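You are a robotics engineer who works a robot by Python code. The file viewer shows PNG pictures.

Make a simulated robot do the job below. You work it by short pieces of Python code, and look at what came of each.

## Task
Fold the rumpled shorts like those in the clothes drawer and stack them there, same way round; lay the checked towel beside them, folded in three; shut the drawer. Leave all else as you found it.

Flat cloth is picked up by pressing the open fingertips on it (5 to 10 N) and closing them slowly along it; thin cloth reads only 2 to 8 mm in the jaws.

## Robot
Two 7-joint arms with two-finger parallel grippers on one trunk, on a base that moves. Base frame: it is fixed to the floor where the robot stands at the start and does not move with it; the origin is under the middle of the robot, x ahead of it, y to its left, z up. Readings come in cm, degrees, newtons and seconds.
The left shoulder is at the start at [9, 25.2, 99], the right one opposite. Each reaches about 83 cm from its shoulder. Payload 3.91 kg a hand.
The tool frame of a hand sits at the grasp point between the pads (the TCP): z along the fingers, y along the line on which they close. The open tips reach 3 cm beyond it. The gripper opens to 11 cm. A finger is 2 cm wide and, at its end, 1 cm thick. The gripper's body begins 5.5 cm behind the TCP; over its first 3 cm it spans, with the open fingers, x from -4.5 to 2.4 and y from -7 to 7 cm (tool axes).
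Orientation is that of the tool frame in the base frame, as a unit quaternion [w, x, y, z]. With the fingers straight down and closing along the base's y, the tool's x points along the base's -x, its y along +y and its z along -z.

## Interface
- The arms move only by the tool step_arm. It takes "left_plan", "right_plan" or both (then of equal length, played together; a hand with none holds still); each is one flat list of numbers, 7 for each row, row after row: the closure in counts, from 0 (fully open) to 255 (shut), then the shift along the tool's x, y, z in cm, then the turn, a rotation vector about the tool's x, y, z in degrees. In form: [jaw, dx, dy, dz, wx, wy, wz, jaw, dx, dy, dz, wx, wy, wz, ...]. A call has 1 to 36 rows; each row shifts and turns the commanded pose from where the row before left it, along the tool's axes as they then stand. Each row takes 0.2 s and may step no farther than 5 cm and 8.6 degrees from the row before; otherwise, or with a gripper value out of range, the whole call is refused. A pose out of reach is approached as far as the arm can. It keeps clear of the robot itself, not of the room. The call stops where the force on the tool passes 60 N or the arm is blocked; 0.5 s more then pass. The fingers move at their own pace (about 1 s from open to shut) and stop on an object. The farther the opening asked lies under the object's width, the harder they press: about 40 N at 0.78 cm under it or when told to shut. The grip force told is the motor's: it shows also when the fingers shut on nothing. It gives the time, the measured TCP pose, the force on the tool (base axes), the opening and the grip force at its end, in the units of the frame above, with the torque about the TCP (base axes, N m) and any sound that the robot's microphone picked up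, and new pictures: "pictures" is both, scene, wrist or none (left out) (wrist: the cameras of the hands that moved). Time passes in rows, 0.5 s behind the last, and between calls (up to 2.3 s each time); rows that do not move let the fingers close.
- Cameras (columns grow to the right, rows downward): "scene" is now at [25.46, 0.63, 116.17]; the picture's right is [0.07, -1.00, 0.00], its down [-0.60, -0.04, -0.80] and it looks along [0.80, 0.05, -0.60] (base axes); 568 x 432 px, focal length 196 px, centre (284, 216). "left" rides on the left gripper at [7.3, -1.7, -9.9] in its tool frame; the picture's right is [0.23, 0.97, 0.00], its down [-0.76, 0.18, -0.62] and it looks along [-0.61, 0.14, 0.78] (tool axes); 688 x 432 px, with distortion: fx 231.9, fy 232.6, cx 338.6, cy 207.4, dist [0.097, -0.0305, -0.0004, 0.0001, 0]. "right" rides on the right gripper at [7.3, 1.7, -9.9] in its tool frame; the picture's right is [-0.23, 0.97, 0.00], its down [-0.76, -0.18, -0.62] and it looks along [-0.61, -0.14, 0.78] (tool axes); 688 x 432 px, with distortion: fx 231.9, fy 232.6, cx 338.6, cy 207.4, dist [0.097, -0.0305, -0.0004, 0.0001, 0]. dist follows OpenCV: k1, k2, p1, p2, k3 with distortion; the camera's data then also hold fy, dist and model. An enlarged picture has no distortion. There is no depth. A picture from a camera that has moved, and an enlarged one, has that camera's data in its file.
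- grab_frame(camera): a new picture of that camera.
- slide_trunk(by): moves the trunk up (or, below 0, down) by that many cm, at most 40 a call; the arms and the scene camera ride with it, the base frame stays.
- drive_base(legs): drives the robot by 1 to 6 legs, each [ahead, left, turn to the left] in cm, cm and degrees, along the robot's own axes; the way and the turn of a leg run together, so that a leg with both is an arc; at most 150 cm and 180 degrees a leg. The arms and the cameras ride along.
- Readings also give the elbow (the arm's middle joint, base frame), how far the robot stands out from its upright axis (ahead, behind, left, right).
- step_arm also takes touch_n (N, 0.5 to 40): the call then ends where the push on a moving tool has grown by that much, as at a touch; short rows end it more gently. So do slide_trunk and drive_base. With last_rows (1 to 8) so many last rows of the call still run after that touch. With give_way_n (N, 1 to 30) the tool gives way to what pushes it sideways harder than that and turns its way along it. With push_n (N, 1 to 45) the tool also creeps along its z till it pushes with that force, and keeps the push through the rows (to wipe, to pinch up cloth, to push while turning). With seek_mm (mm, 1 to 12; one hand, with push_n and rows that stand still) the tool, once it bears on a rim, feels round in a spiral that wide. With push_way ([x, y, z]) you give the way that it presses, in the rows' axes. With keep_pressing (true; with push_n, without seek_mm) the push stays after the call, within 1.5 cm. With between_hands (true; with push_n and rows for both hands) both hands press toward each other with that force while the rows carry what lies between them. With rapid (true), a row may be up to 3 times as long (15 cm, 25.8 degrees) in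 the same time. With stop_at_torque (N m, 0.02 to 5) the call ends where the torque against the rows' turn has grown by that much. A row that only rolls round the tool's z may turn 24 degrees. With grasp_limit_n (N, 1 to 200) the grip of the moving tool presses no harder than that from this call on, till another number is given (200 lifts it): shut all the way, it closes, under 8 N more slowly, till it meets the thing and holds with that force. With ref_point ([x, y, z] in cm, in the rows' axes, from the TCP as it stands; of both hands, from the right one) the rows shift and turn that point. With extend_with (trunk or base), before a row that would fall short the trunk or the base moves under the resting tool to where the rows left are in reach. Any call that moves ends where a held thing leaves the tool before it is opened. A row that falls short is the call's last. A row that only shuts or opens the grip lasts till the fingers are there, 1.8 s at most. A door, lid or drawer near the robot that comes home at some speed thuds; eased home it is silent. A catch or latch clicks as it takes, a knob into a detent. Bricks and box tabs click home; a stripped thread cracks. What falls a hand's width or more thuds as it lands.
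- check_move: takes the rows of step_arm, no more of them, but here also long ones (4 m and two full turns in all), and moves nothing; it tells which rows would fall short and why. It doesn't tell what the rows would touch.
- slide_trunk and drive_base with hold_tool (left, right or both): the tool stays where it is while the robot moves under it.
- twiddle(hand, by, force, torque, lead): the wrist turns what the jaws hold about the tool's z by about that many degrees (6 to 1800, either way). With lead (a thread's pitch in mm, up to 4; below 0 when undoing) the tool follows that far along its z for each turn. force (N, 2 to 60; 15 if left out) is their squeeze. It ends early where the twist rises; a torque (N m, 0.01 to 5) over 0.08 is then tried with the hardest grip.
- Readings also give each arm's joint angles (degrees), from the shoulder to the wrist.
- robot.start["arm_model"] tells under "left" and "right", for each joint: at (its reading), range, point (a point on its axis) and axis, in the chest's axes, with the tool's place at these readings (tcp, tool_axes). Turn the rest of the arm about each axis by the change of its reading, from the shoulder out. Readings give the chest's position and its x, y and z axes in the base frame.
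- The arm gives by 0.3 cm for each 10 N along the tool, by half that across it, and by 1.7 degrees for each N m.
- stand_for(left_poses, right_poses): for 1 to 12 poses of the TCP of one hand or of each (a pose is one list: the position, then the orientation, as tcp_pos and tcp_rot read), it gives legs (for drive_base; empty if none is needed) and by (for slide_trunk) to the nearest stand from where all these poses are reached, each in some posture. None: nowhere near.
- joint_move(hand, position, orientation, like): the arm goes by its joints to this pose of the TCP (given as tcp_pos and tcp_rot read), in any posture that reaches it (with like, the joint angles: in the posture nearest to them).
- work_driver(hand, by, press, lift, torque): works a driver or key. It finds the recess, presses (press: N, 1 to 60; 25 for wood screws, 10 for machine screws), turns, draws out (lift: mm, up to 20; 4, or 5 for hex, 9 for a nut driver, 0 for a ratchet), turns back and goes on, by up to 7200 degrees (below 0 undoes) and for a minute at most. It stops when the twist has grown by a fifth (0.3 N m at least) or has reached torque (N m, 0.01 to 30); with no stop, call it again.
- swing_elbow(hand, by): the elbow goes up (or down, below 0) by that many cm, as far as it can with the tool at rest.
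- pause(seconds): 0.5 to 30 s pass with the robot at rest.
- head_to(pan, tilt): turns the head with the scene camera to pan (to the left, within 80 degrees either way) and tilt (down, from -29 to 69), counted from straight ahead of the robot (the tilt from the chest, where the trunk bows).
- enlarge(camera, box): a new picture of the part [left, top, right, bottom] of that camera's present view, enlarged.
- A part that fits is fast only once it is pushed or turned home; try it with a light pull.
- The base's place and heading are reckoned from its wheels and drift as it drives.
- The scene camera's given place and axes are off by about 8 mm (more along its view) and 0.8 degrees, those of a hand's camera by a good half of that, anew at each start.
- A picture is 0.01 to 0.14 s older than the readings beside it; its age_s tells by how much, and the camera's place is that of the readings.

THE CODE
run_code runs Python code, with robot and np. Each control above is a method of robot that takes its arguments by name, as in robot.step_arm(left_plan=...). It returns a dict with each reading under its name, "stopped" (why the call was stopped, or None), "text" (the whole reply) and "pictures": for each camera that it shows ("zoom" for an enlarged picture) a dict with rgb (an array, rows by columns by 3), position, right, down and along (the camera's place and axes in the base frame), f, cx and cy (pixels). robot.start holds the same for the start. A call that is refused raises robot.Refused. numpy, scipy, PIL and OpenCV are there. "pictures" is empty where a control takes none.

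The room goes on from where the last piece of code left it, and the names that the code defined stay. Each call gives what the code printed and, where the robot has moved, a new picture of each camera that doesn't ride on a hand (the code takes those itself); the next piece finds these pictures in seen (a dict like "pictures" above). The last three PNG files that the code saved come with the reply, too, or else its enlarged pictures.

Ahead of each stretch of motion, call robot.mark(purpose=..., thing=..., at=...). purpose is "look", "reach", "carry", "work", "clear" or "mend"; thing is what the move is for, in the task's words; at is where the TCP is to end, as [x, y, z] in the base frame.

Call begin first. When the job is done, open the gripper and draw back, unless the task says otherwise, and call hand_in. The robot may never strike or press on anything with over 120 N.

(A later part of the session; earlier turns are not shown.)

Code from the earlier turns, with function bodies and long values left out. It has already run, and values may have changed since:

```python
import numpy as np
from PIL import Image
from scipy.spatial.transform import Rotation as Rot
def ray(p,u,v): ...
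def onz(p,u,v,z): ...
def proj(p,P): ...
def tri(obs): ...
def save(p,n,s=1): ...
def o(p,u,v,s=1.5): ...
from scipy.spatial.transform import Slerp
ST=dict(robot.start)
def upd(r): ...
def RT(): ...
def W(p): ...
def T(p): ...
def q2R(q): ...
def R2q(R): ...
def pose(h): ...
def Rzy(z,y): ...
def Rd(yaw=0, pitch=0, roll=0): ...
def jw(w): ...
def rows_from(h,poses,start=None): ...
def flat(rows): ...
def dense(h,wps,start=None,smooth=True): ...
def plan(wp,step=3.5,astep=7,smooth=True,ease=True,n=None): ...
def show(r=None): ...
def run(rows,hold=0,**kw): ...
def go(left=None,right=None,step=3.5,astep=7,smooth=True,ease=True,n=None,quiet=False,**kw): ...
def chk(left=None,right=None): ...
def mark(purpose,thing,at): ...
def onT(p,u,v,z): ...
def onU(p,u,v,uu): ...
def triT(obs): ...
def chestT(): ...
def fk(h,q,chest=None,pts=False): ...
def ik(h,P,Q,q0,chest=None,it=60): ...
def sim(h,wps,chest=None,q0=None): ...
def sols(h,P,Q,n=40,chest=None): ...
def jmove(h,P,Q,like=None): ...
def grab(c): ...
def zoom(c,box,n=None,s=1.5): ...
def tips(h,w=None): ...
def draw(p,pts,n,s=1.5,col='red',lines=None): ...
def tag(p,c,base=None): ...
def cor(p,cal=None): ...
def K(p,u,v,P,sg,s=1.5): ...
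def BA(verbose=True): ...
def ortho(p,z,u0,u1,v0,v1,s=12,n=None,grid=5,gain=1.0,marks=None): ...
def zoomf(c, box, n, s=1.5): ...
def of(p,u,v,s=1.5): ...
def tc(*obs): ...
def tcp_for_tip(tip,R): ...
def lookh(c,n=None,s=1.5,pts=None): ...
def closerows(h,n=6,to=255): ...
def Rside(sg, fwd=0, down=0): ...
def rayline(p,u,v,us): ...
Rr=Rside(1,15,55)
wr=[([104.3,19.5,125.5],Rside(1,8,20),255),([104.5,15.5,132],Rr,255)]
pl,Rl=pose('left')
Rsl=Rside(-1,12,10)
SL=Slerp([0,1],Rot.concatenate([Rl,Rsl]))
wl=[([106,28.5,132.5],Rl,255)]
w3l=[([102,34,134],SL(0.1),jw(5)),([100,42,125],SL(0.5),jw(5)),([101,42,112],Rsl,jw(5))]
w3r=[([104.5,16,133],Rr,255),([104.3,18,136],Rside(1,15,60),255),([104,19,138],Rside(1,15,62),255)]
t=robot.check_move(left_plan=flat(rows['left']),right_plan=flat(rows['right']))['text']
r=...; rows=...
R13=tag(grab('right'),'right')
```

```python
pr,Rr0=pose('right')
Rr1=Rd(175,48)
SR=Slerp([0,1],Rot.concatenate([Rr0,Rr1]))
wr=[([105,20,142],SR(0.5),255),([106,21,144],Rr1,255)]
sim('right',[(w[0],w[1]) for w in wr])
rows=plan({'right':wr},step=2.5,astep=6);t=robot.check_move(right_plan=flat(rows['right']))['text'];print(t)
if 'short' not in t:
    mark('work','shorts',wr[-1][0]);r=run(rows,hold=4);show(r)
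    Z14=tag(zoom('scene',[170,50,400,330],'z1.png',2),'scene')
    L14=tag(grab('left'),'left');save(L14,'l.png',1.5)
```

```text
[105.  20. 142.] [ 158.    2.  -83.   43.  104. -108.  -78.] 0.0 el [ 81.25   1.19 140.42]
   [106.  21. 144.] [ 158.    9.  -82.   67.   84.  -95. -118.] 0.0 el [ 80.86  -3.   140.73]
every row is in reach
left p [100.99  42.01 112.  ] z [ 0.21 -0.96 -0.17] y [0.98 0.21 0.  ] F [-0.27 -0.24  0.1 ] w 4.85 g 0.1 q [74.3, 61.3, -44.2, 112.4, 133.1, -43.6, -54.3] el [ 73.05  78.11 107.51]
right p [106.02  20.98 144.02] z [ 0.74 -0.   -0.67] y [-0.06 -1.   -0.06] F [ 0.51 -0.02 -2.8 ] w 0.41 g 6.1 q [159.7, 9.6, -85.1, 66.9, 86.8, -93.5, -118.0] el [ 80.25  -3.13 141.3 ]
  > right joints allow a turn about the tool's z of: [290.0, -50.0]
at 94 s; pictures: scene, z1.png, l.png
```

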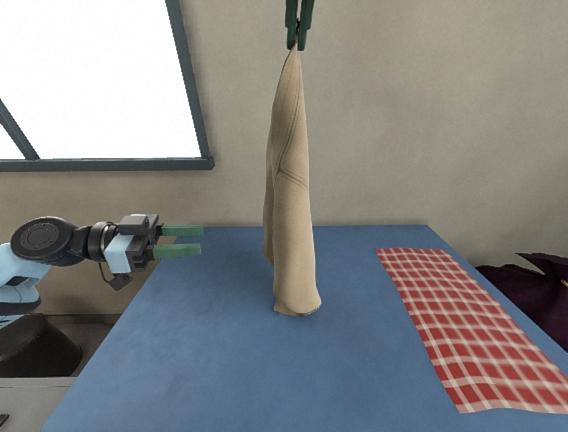

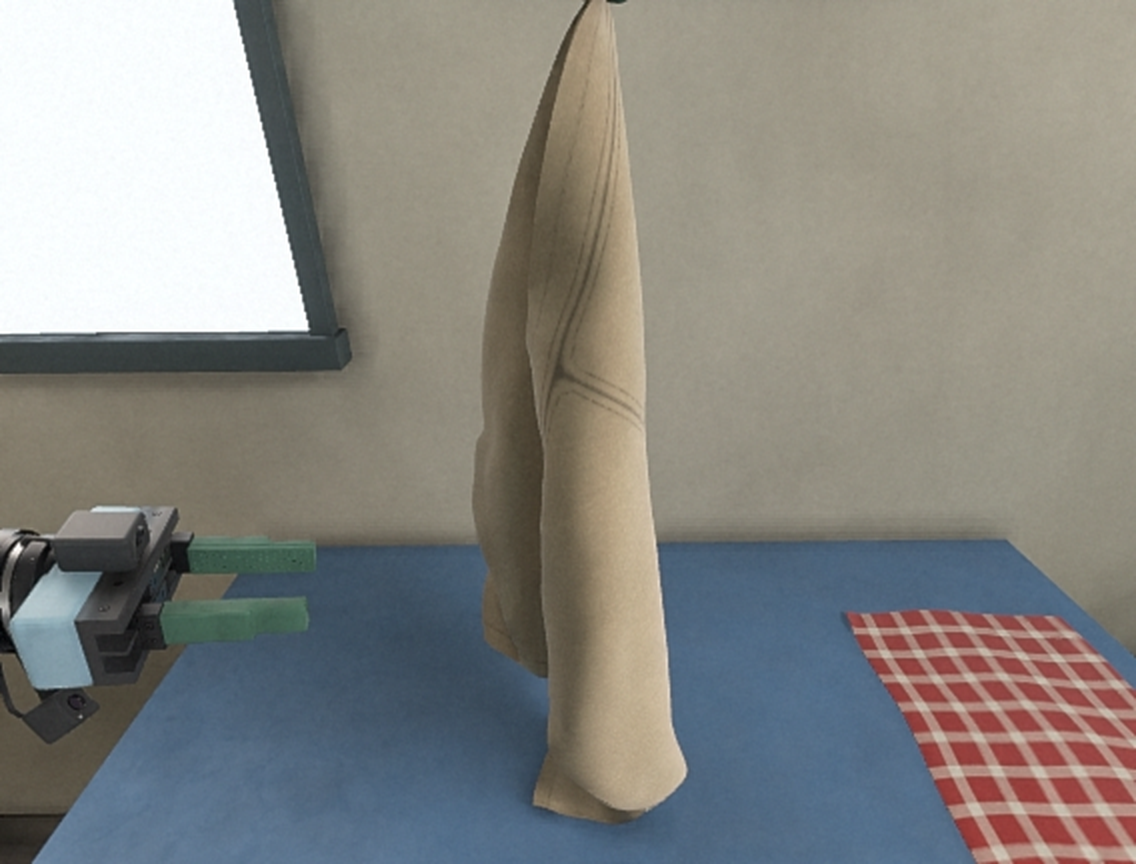

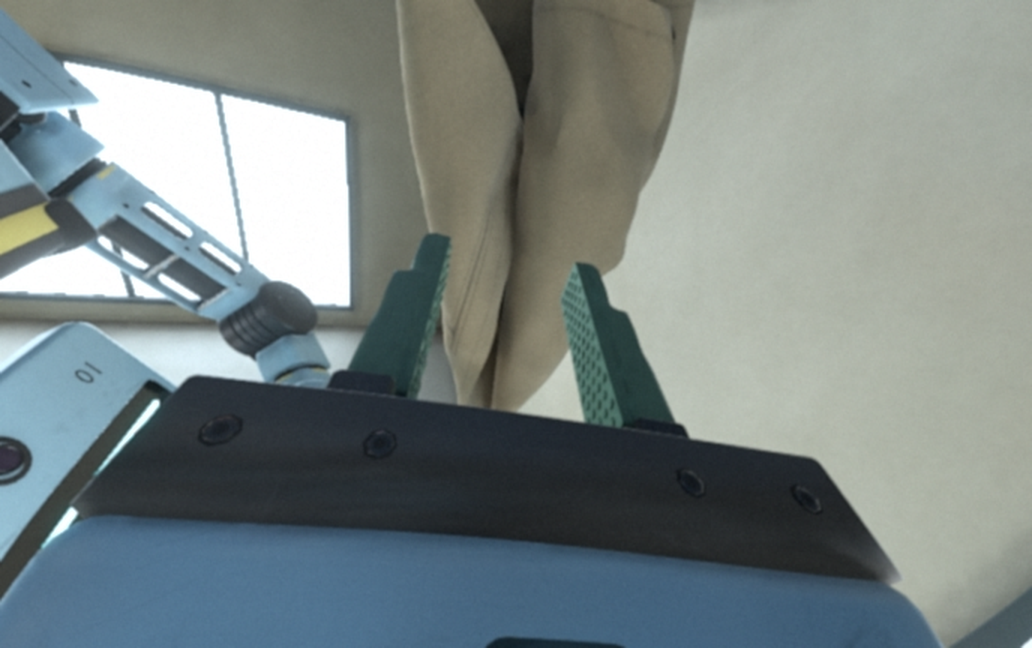

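```python
ZL14=tag(zoom('left',[240,0,470,270],'z1.png',2),'left')
R14=tag(grab('right'),'right');save(R14,'r.png',1.5)
cl=cor(ZL14)
for u,v in[(690,260),(660,600)]:
    o_,d=ray(cl,u/2,v/2);o_=T(o_);d=T(d);print([o_+d*(vv-o_[1])/d[1] for vv in(25,22,19)])
```

```text
[array([105.71,  25.  , 106.63]), array([106.67,  22.  , 106.67]), array([107.63,  19.  , 106.71])]
[array([107.6 ,  25.  , 118.63]), array([108.77,  22.  , 120.02]), array([109.94,  19.  , 121.41])]
at 96 s; pictures: z1.png, r.png
```

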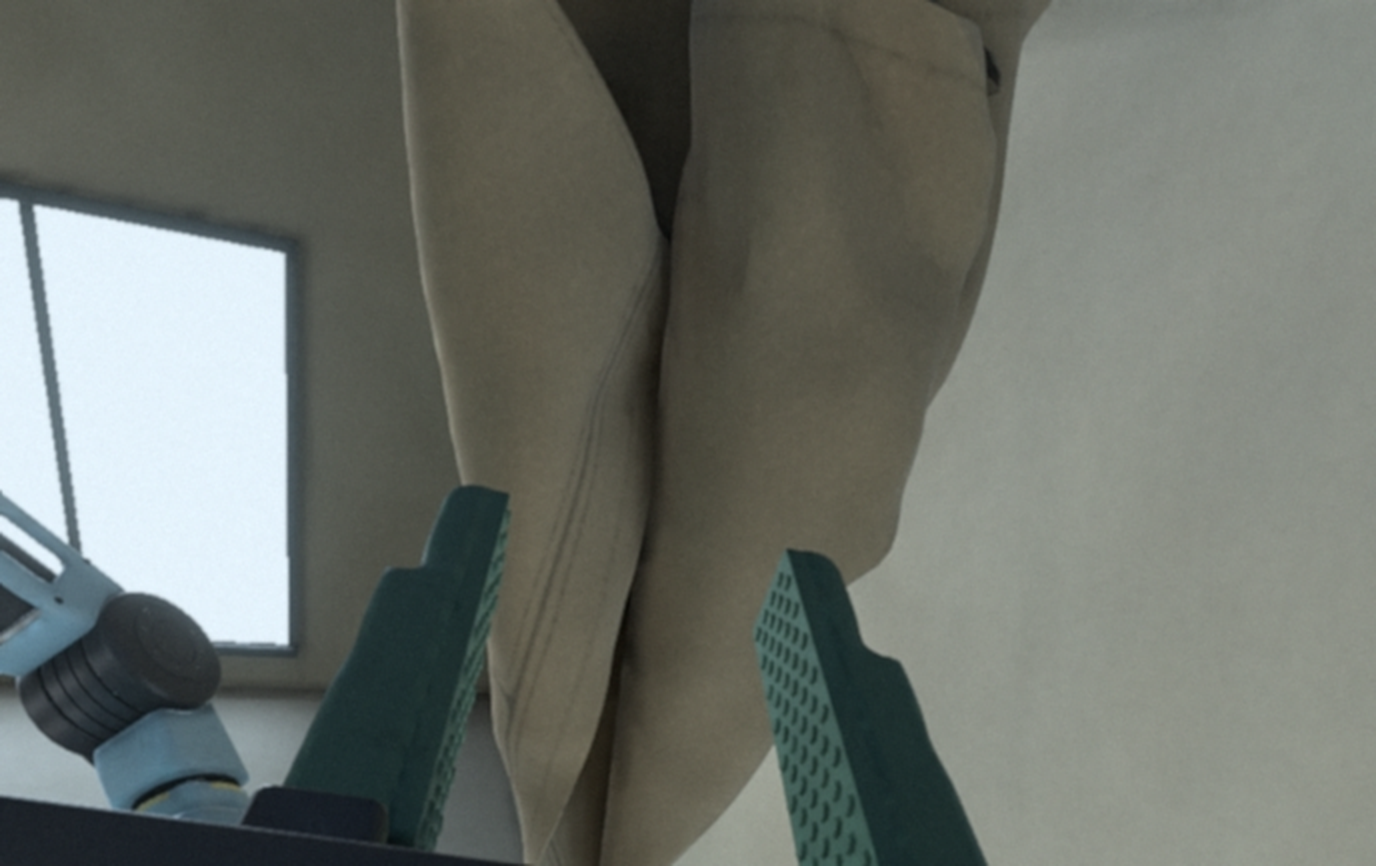

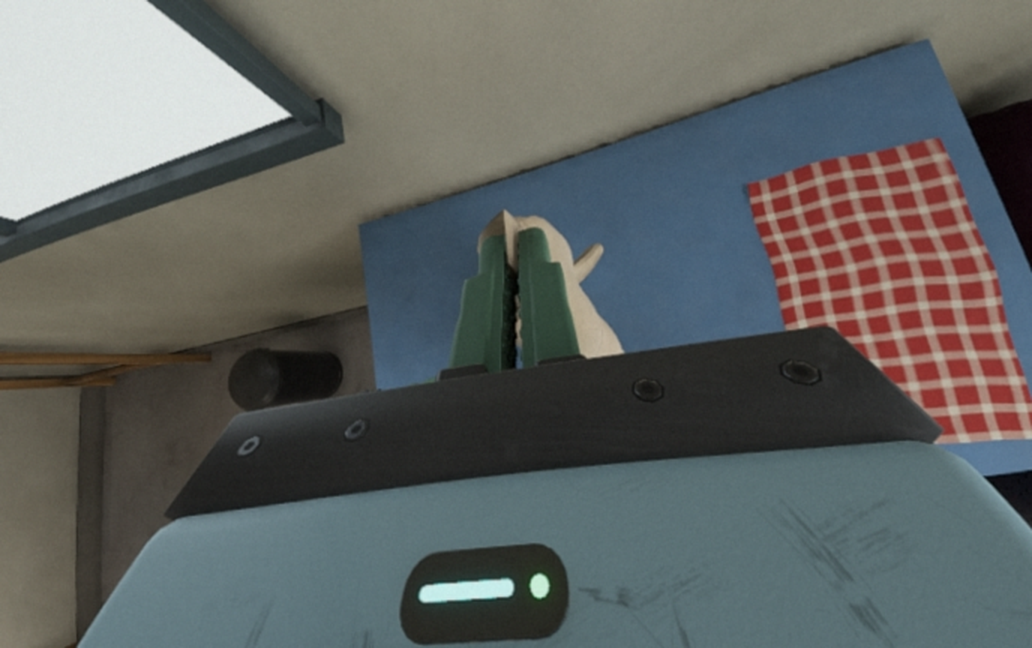

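```python
c14=cor(Z14)
for uu in (101,104,107):print([onU(c14,u/2,v/2,uu) for u,v in[(545,600),(547,650),(665,620)]])
Rsl=Rside(-1,0,0)
mark('reach','shorts other waist corner',[105,25,107])
go(left=[([104.5,33,106],Rsl,jw(5))],step=3)
L15=tag(grab('left'),'left');save(L15,'l.png',1.5)
ZL15=tag(zoom('left',[220,0,470,220],'z1.png',2),'left')
Z15=tag(zoom('scene',[200,170,360,320],'z2.png',1.5),'scene')
```

```text
[array([101.  ,  24.13, 110.19]), array([101.  ,  24.07, 105.67]), array([101.  ,  16.18, 108.26])]
[array([104.  ,  24.19, 107.56]), array([104.  ,  24.13, 102.59]), array([104.  ,  15.44, 105.44])]
[array([107.  ,  24.25, 104.93]), array([107.  ,  24.19,  99.51]), array([107.  ,  14.7 , 102.63])]
left p [104.48  33.06 105.97] z [-0. -1.  0.] y [ 1.   -0.   -0.01] F [ 0.1   0.01 -0.1 ] w 4.85 g 0.1 q [70.5, 38.3, -45.6, 93.7, 136.8, -53.0, -71.7] el [79.37 68.84 99.9 ]
right p [106.01  21.   144.04] z [ 0.74 -0.   -0.67] y [-0.06 -1.   -0.06] F [ 0.78  0.22 -2.3 ] w 0.41 g 5.9 q [159.7, 9.5, -85.1, 66.8, 86.8, -93.6, -118.0] el [ 80.25  -3.03 141.29]
  > left joints allow a turn about the tool's z of: [110.0, -260.0]
at 98 s; pictures: scene, l.png, z1.png, z2.png
```

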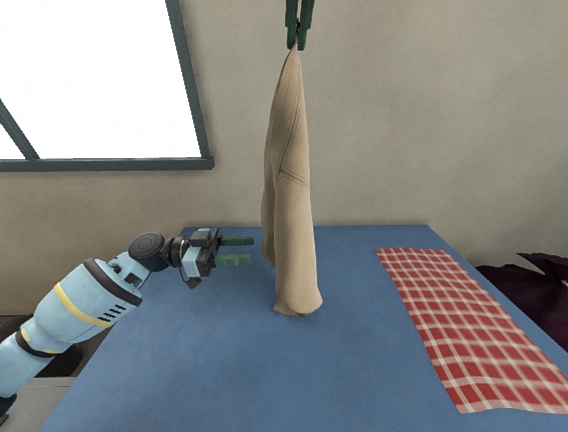

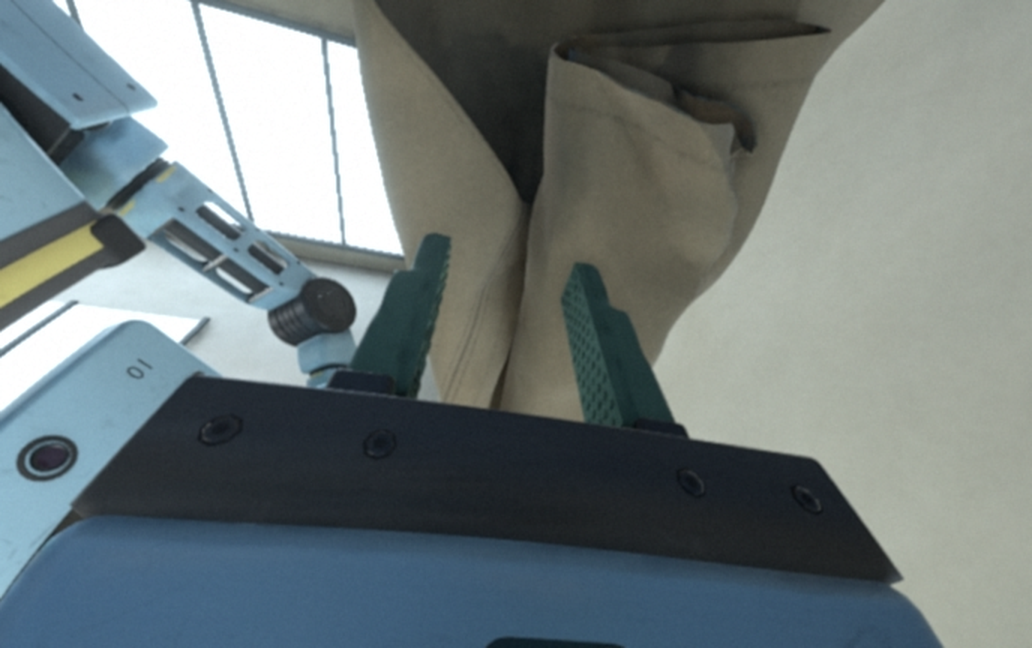

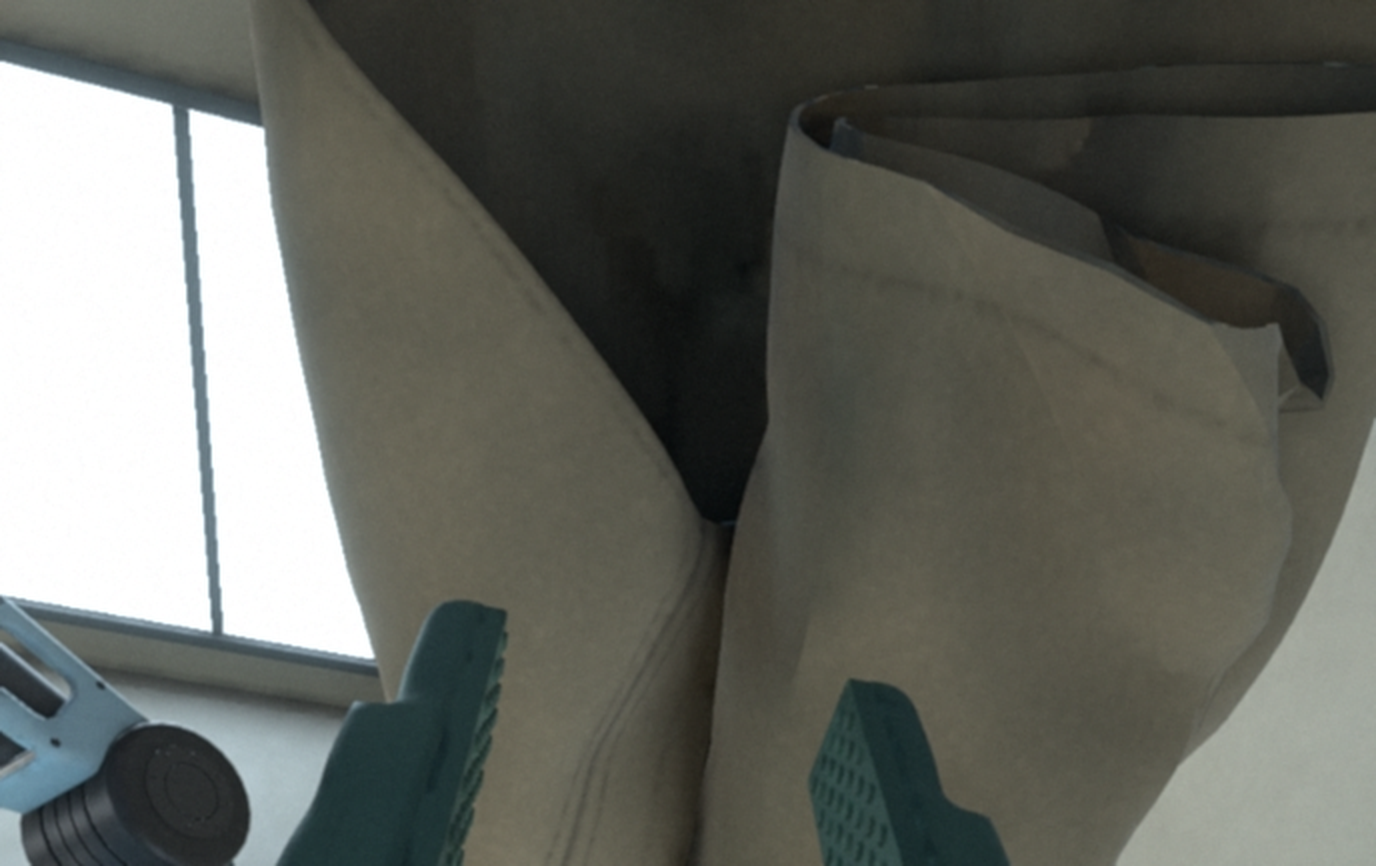

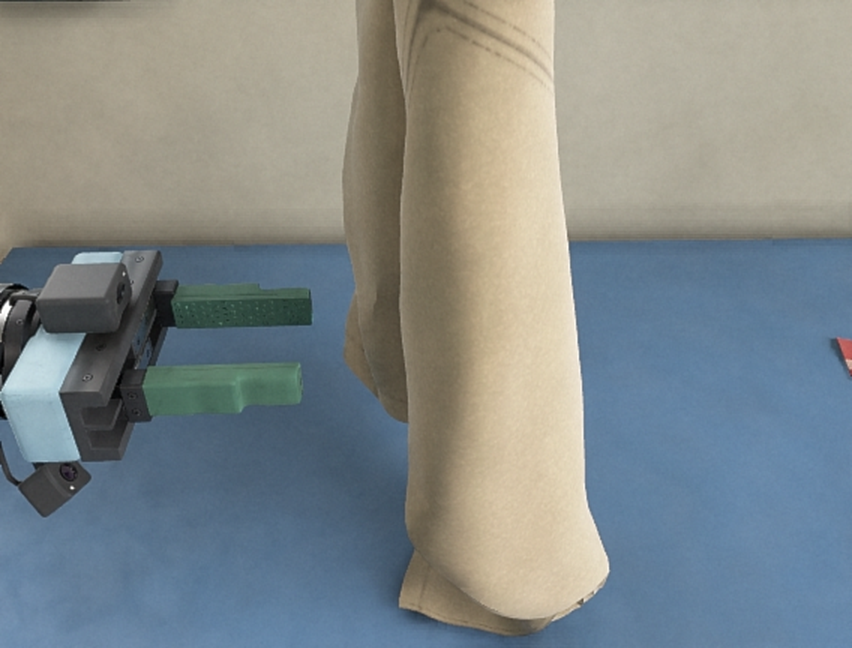

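```python
J=tc(o(ZL14,660,232,2),o(ZL15,703,520,2));print('junction',J)
cl=cor(ZL15)
def onV(p,u,v,vv):
    o_,d=ray(p,u,v);o_=T(o_);d=T(d);return o_+d*(vv-o_[1])/d[1]
for nm,(u,v) in dict(junc=(703,520),side1=(530,270),side2=(330,30),farfold=(770,400),farfoldlow=(795,115),seamup=(600,750),nearedge=(330,470)).items():
    print(nm,[onV(cl,u/2,v/2,vv) for vv in(24,22,20)])
```

```text
junction (array([105.2 ,  22.42, 106.03]), array([0.07, 0.07]))
junc [array([104.95,  24.  , 105.4 ]), array([105.19,  22.  , 106.16]), array([105.44,  20.  , 106.92])]
side1 [array([101.09,  24.  , 101.92]), array([100.9,  22. , 102.3]), array([100.72,  20.  , 102.68])]
side2 [array([97.8 , 24.  , 99.52]), array([97.26, 22.  , 99.63]), array([96.71, 20.  , 99.74])]
farfold [array([105.56,  24.  , 102.98]), array([105.87,  22.  , 103.48]), array([106.18,  20.  , 103.97])]
farfoldlow [array([104.72,  24.  ,  98.94]), array([104.94,  22.  ,  98.99]), array([105.16,  20.  ,  99.04])]
seamup [array([104.02,  24.  , 111.18]), array([104.16,  22.  , 112.58]), array([104.3 ,  20.  , 113.98])]
nearedge [array([ 97.9 ,  24.  , 106.07]), array([ 97.36,  22.  , 106.9 ]), array([ 96.82,  20.  , 107.74])]
at 98 s; pictures: none, as the robot has not moved
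```

```python
for fw in(-30,-40,-50):
    Rt=Rside(-1,fw,0);G=tcp_for_tip([100.8,22.5,103.6],Rt);z=Rt.as_matrix()[:,2]
    print(fw,G);sim('left',[(G-6*z,Rt),(G,Rt)]);chk(left=[(G-6*z,Rt),(G,Rt)])
```

```text
-30 [102.3  25.1 103.6]
   [105.3   30.29 103.6 ] [ 83.  20. -51.  59. 142. -93. -84.] 0.0 el [ 86.4   58.78 102.31]
   [102.3  25.1 103.6] [ 80.  18. -52.  68. 140. -84. -81.] 0.0 el [ 85.79  57.92 100.72]
every row is in reach
-40 [102.73  24.8  103.6 ]
   [106.59  29.39 103.6 ] [  92.    9.  -56.   35.  143. -109.  -92.] 0.0 el [ 89.24  52.48 106.22]
   [102.73  24.8  103.6 ] [ 85.  11. -54.  54. 140. -98. -85.] 0.0 el [ 87.69  53.84 102.77]
every row is in reach
-50 [103.1   24.43 103.6 ]
   [107.69  28.29 103.6 ] [ 101.   -2.  -85.   11.  164. -115. -103.] 2.29 el [ 90.18  45.75 110.36]
   [103.1   24.43 103.6 ] [  99.    5.  -83.   35.  164. -109.  -99.] 0.01 el [ 90.13  49.54 108.91]
left hand would fall short: row 1, 2 (row 1: joint 6 at its end (1 is at the shoulder); short by 1.0 cm and 8.0 degrees; another posture of the arm reaches the last pose; with extend_with the robot looks for a place from which the rows are in reach)
at 98 s; pictures: scene
```

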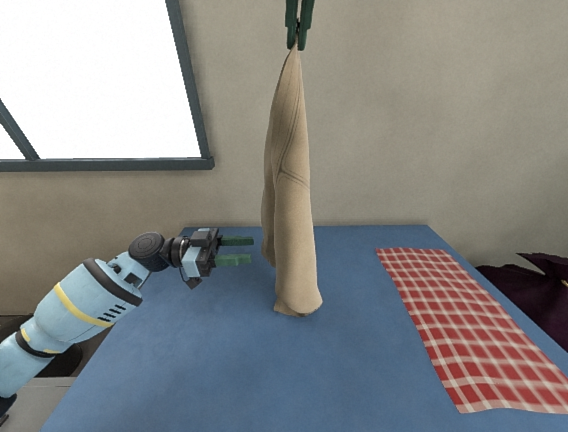

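```python
Rt=Rside(-1,-36,0);z=Rt.as_matrix()[:,2]
G=tcp_for_tip([101.2,21.9,103.6],Rt)
mark('reach','shorts other waist corner',G)
go(left=[(G-5*z,Rt,jw(3.8)),(G,Rt,jw(3.8))],step=1.6,astep=7)
L16=tag(grab('left'),'left');save(L16,'l.png',1.5)
ZL16=tag(zoom('left',[220,40,470,260],'z1.png',1.5),'left')
Z16=tag(zoom('scene',[200,170,360,320],'z2.png',1.5),'scene')
```

```text
left p [102.97  24.35 103.53] z [-0.58 -0.81 -0.  ] y [ 0.81 -0.58 -0.  ] F [-0.18 -0.13 -0.1 ] w 3.74 g 0.1 q [83.4, 12.9, -53.1, 58.5, 140.0, -91.9, -83.3] el [ 87.15  54.95 101.99]
right p [106.02  20.98 144.02] z [ 0.74 -0.   -0.67] y [-0.06 -1.   -0.06] F [ 0.56  0.29 -2.7 ] w 0.41 g 5.5 q [159.8, 9.5, -85.0, 66.7, 86.9, -93.6, -118.1] el [ 80.25  -3.03 141.29]
  > left joints allow a turn about the tool's z of: [100.0, -260.0]
at 102 s; pictures: scene, l.png, z1.png, z2.png
```

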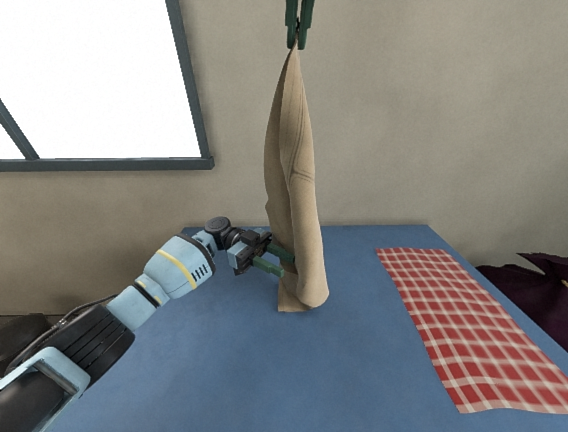

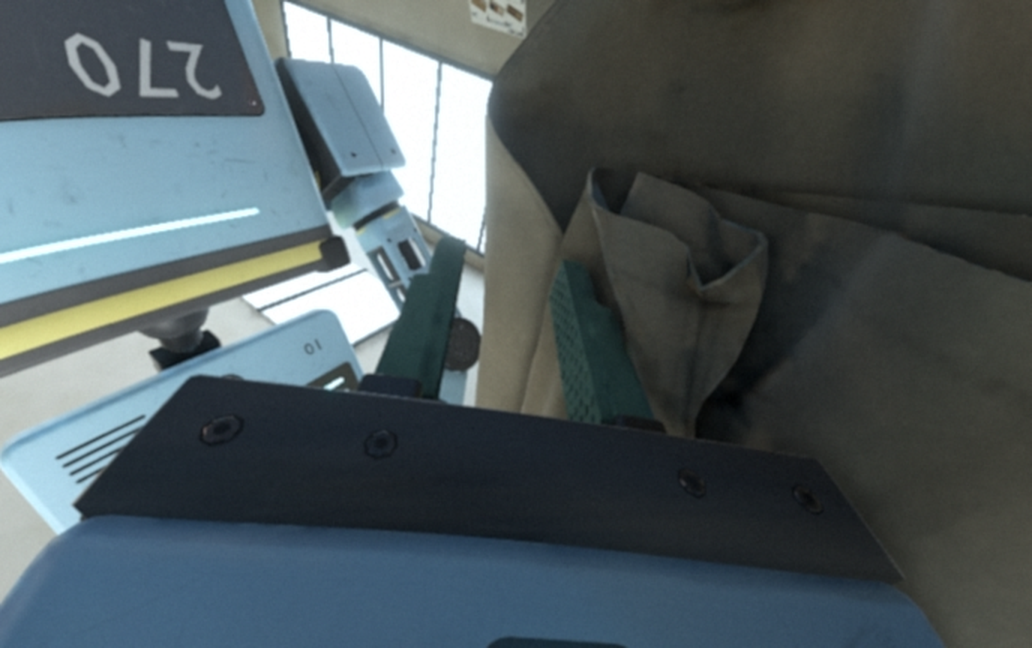

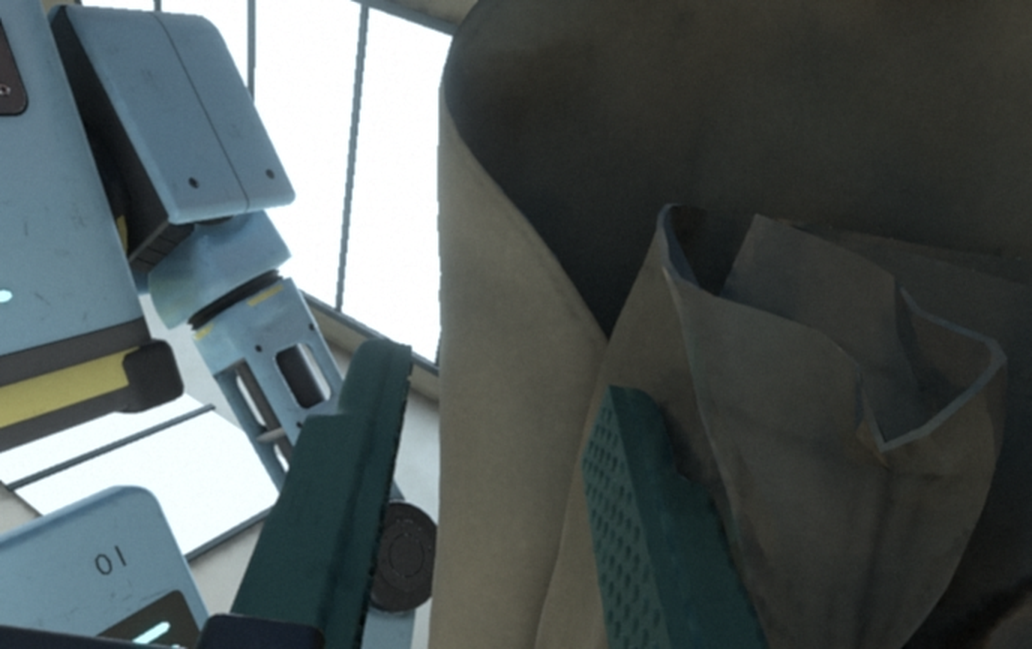

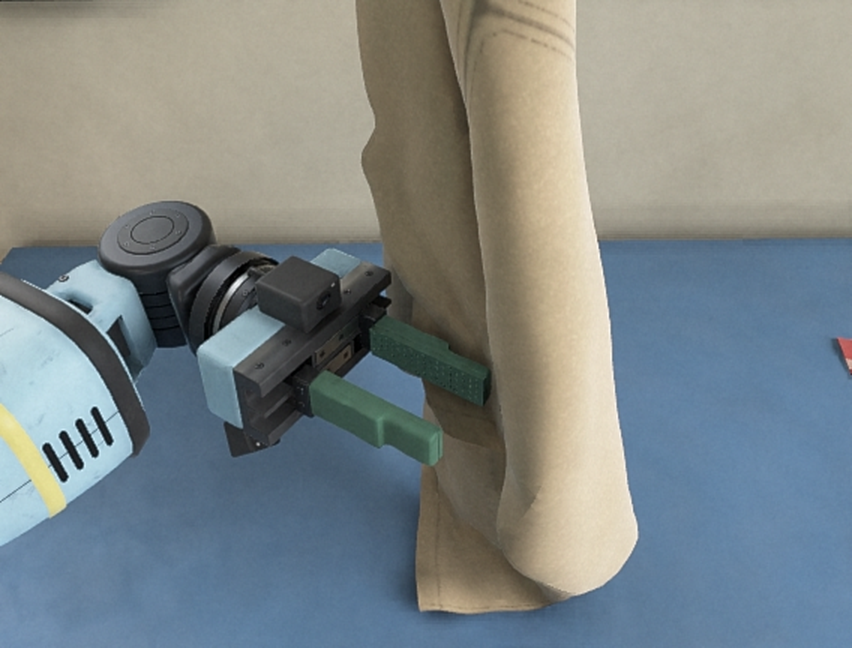

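```python
Rt=Rside(-1,0,0)
mark('mend','shorts other waist corner',[100,29.5,104])
go(left=[([100.5,29.5,104],Rt,jw(8.6))],step=1.6,astep=6,hold=4)
L17=tag(grab('left'),'left');save(L17,'l.png',1.5)
Z17=tag(zoom('scene',[200,170,360,320],'z2.png',1.5),'scene')
```

```text
left p [100.47  29.44 104.01] z [-0.01 -1.   -0.  ] y [ 1.   -0.01  0.  ] F [-0.35 -0.36 -0.3 ] w 8.55 g 0.0 q [66.6, 38.3, -48.2, 102.6, 132.3, -45.2, -70.2] el [78.1  68.85 98.29]
right p [106.01  20.98 144.03] z [ 0.74 -0.   -0.67] y [-0.06 -1.   -0.06] F [ 0.89  0.13 -2.3 ] w 0.41 g 5.9 q [159.8, 9.5, -85.0, 66.7, 86.9, -93.6, -118.0] el [ 80.25  -3.03 141.29]
  > left joints allow a turn about the tool's z of: [110.0, -260.0]
at 105 s; pictures: scene, l.png, z2.png
```

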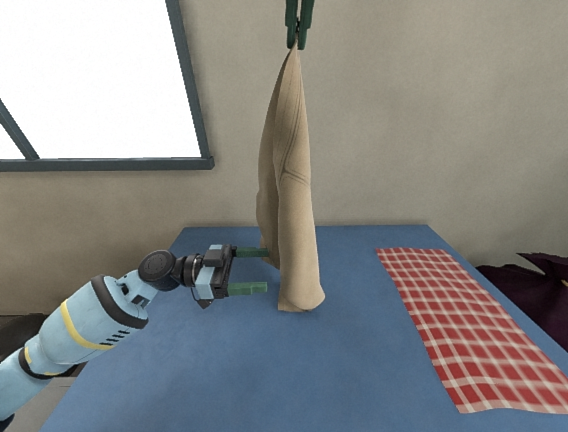

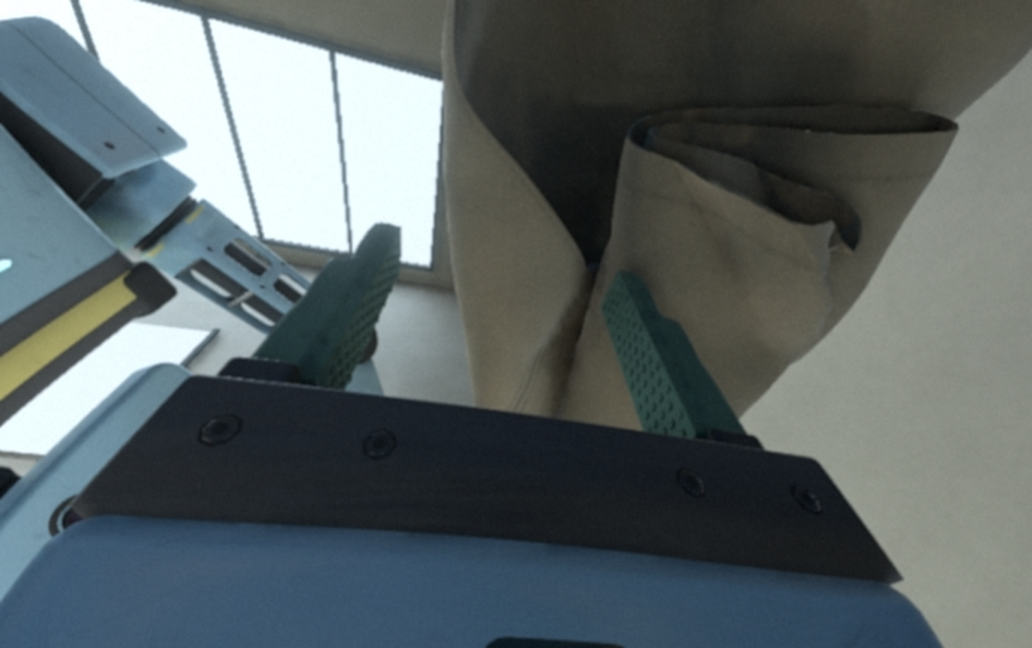

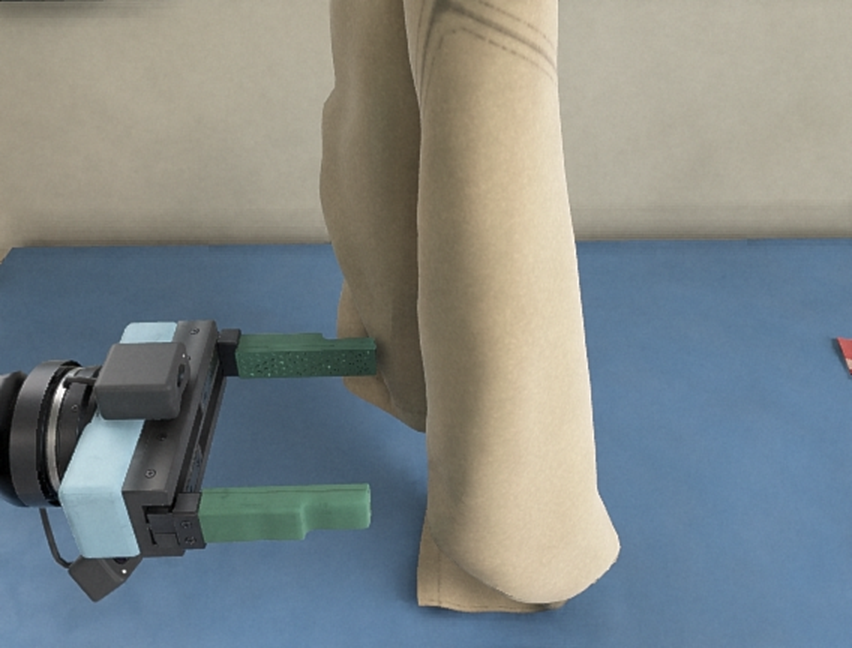

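```python
cl=cor(L17)
for nm,(u,v) in dict(junc=(587,265),side1=(540,195),side2=(465,100),farfold=(610,230),farfoldlow=(628,140),nearedge=(452,250),nearedge2=(445,150)).items():
    print(nm,[onV(cl,u/1.5,v/1.5,vv) for vv in(23,21,19)])
c17=cor(Z17);print([onU(c17,420/1.5,v/1.5,uu) for v,uu in[(300,103),(380,102),(450,100)]])
```

```text
junc [array([104.61,  23.  , 104.87]), array([105.35,  21.  , 105.94]), array([106.09,  19.  , 107.  ])]
side1 [array([101.28,  23.  , 101.94]), array([101.6 ,  21.  , 102.62]), array([101.91,  19.  , 103.31])]
side2 [array([97.53, 23.  , 99.15]), array([97.36, 21.  , 99.48]), array([97.2 , 19.  , 99.81])]
farfold [array([104.98,  23.  , 102.84]), array([105.77,  21.  , 103.64]), array([106.56,  19.  , 104.44])]
farfoldlow [array([104.12,  23.  ,  99.11]), array([104.8 ,  21.  ,  99.43]), array([105.48,  19.  ,  99.75])]
nearedge [array([ 97.74,  23.  , 105.55]), array([ 97.6,  21. , 106.7]), array([ 97.46,  19.  , 107.85])]
nearedge2 [array([ 96.96,  23.  , 101.04]), array([ 96.71,  21.  , 101.61]), array([ 96.47,  19.  , 102.18])]
[array([103.  ,  23.91, 109.74]), array([102.  ,  23.98, 105.4 ]), array([100.  ,  24.02, 102.57])]
at 105 s; pictures: none, as the robot has not moved
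```

```python
Rt=Rside(-1,-14,0);z=Rt.as_matrix()[:,2]
G=tcp_for_tip([98.9,19.4,103.2],Rt)
mark('reach','shorts other waist corner',G)
go(left=[(G-4.5*z,Rt,jw(7.9)),(G,Rt,jw(7.9))],step=1.4,astep=6)
L18=tag(grab('left'),'left');save(L18,'l.png',1.5)
Z18=tag(zoom('scene',[200,170,360,320],'z2.png',1.5),'scene')
```

```text
left p [ 99.72  22.33 103.23] z [-0.24 -0.97  0.  ] y [ 0.97 -0.24  0.  ] F [-0.49 -0.07  0.  ] w 7.88 g 0.0 q [72.2, 25.2, -52.9, 90.5, 133.1, -56.4, -73.9] el [82.38 61.9  97.81]
right p [106.02  20.97 144.02] z [ 0.74 -0.   -0.67] y [-0.06 -1.   -0.06] F [ 0.64 -0.21 -2.2 ] w 0.41 g 5.9 q [159.8, 9.5, -85.0, 66.7, 86.8, -93.6, -118.0] el [ 80.25  -3.03 141.29]
  > left joints allow a turn about the tool's z of: [110.0, -260.0]
at 107 s; pictures: scene, l.png, z2.png
```

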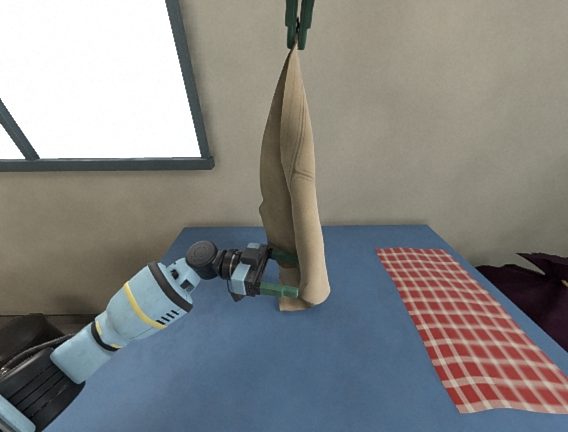

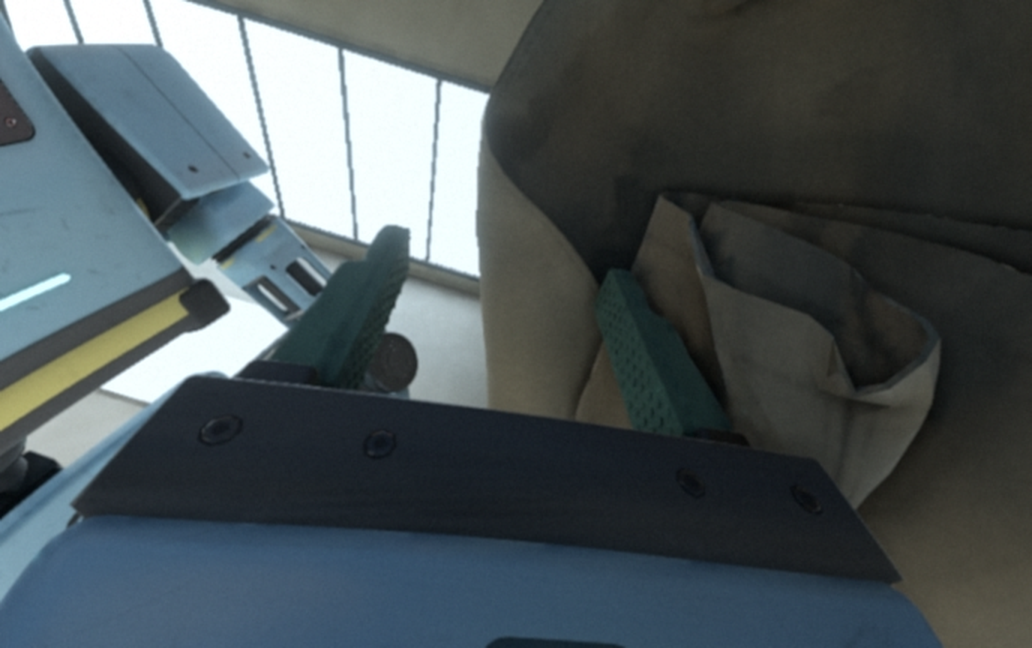

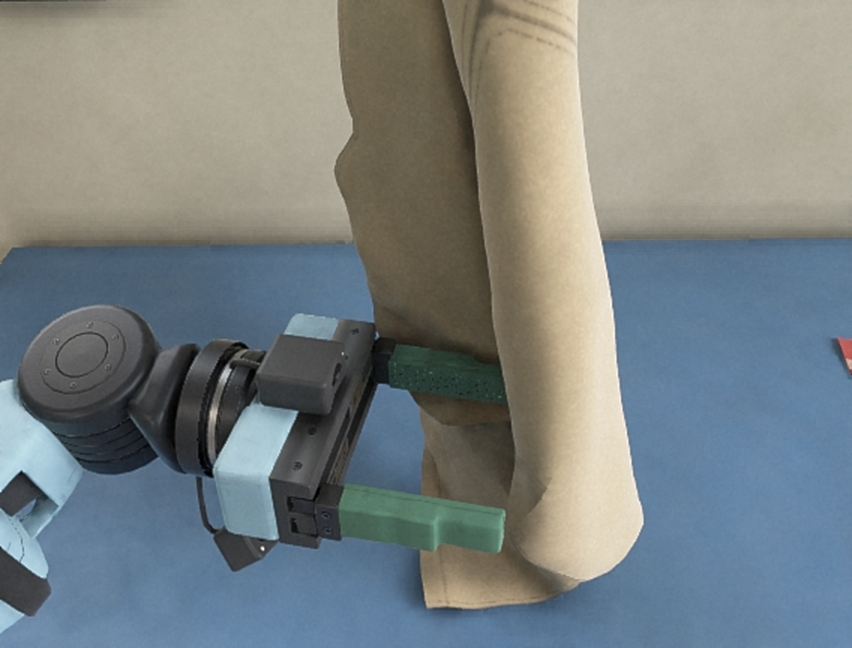

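```python
Rt=Rside(-1,10,0);M=Rt.as_matrix()
ft=np.array([102.9,17.8,102.8]);w=9.0
G=ft-M[:,1]*w/2-3*M[:,2];print(G)
mark('reach','shorts other waist corner',G)
go(left=[(G,Rt,jw(w))],step=1.2,astep=5,hold=3)
L19=tag(grab('left'),'left');save(L19,'l.png',1.5)
Z19=tag(zoom('scene',[200,170,360,320],'z2.png',1.5),'scene')
```

```text
[ 97.95  19.97 102.8 ]
left p [ 97.92  20.05 102.81] z [ 0.17 -0.98 -0.  ] y [ 0.98  0.17 -0.  ] F [-0.05 -0.31 -0.3 ] w 8.88 g 0.0 q [73.8, 34.0, -67.3, 111.3, 110.5, -15.0, -50.2] el [81.   66.27 99.31]
right p [106.02  20.98 144.02] z [ 0.74 -0.   -0.67] y [-0.06 -1.   -0.06] F [ 0.54 -0.22 -2.4 ] w 0.41 g 6.0 q [159.8, 9.5, -85.0, 66.7, 86.8, -93.6, -118.0] el [ 80.25  -3.03 141.29]
  > left joints allow a turn about the tool's z of: [130.0, -270.0]
at 110 s; pictures: scene, l.png, z2.png
```

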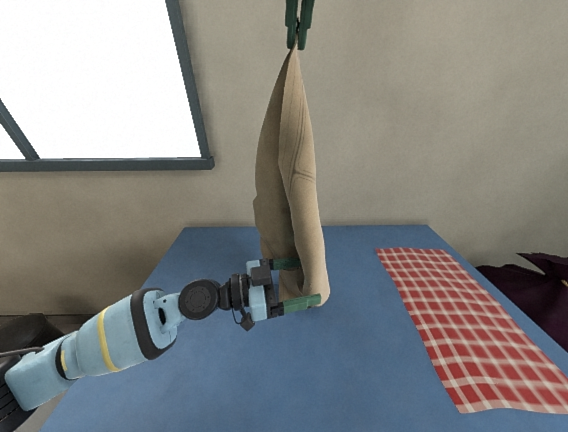

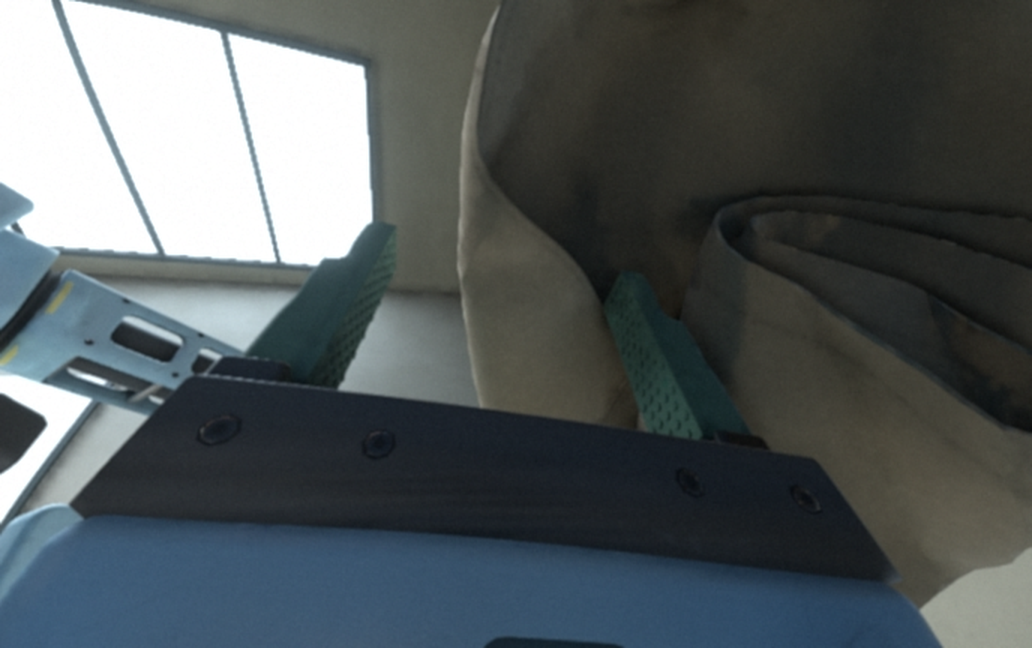

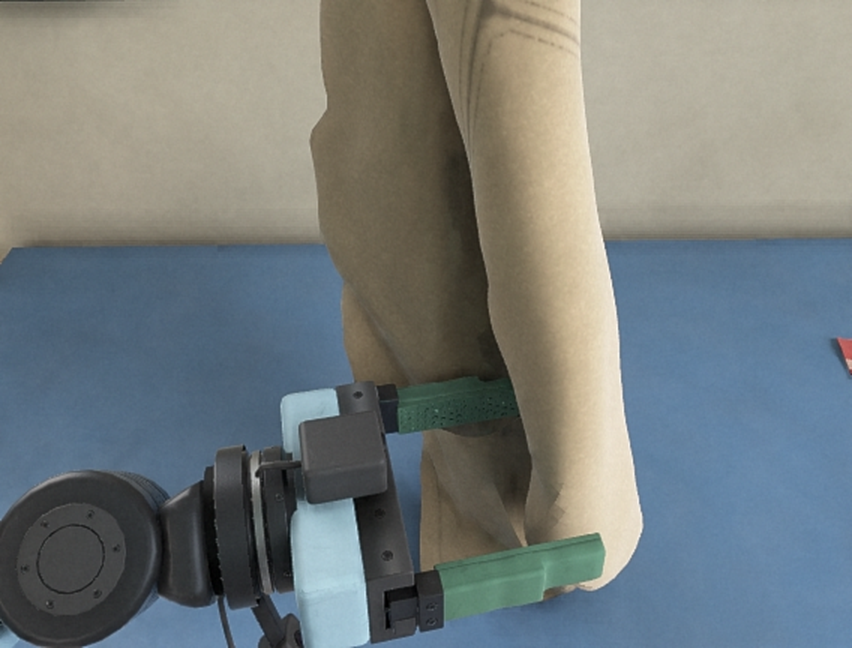

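```python
ZL19=tag(zoom('left',[280,110,520,295],None),'left')
im=Image.fromarray((255*(ZL19['rgb']/255.)**0.6).astype(np.uint8)).resize((1376,866),Image.LANCZOS);im.save('z1.png')
Z19=tag(zoom('scene',[260,200,350,300],'z2.png',1.5),'scene')
```

```text
at 112 s; pictures: z1.png, z2.png
```

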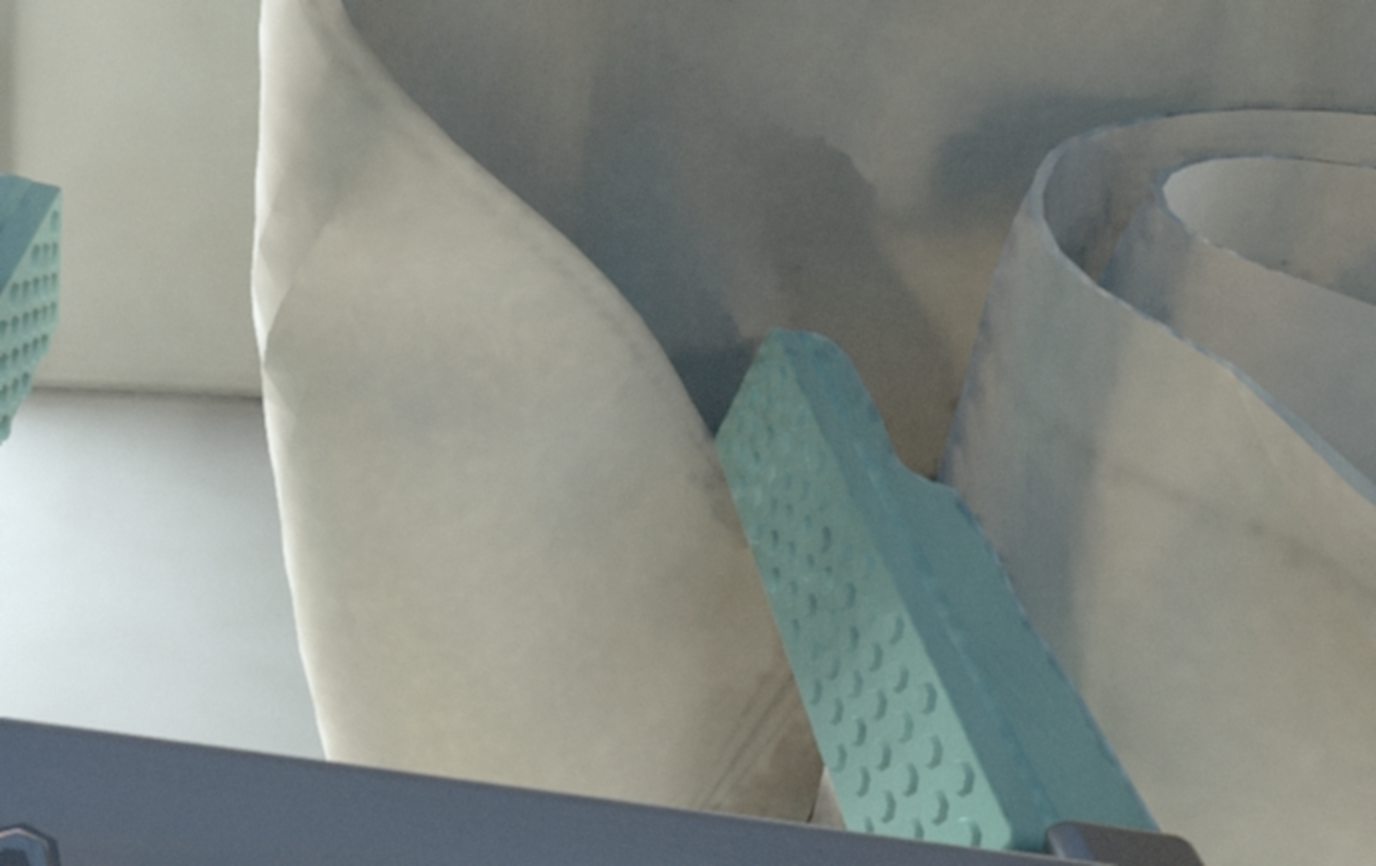

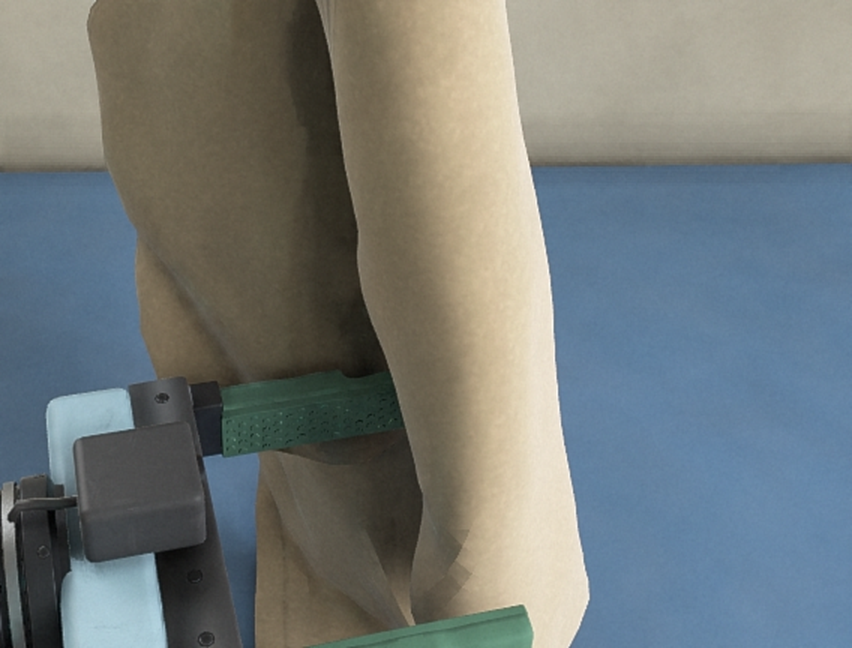

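```python
p,_=pose('left')
go(left=[(p+[0.9,0.2,-2.0],Rt,jw(9))],step=0.8,hold=4)
L20=tag(grab('left'),'left');save(L20,'l.png',1.5)
Z20=tag(zoom('scene',[220,180,360,320],'z2.png',1.5),'scene')
```

```text
left p [ 98.82  20.25 100.82] z [ 0.17 -0.98  0.  ] y [0.98 0.17 0.  ] F [-0.28 -0.14 -0.2 ] w 8.88 g 0.0 q [68.7, 31.9, -62.8, 107.9, 113.2, -19.2, -57.1] el [79.83 65.26 97.1 ]
right p [106.02  20.98 144.02] z [ 0.74 -0.   -0.67] y [-0.06 -1.   -0.06] F [ 0.41 -0.04 -2.3 ] w 0.41 g 6.1 q [159.8, 9.5, -85.0, 66.7, 86.9, -93.6, -118.0] el [ 80.25  -3.03 141.29]
  > left joints allow a turn about the tool's z of: [120.0, -270.0]
at 115 s; pictures: scene, l.png, z2.png
```

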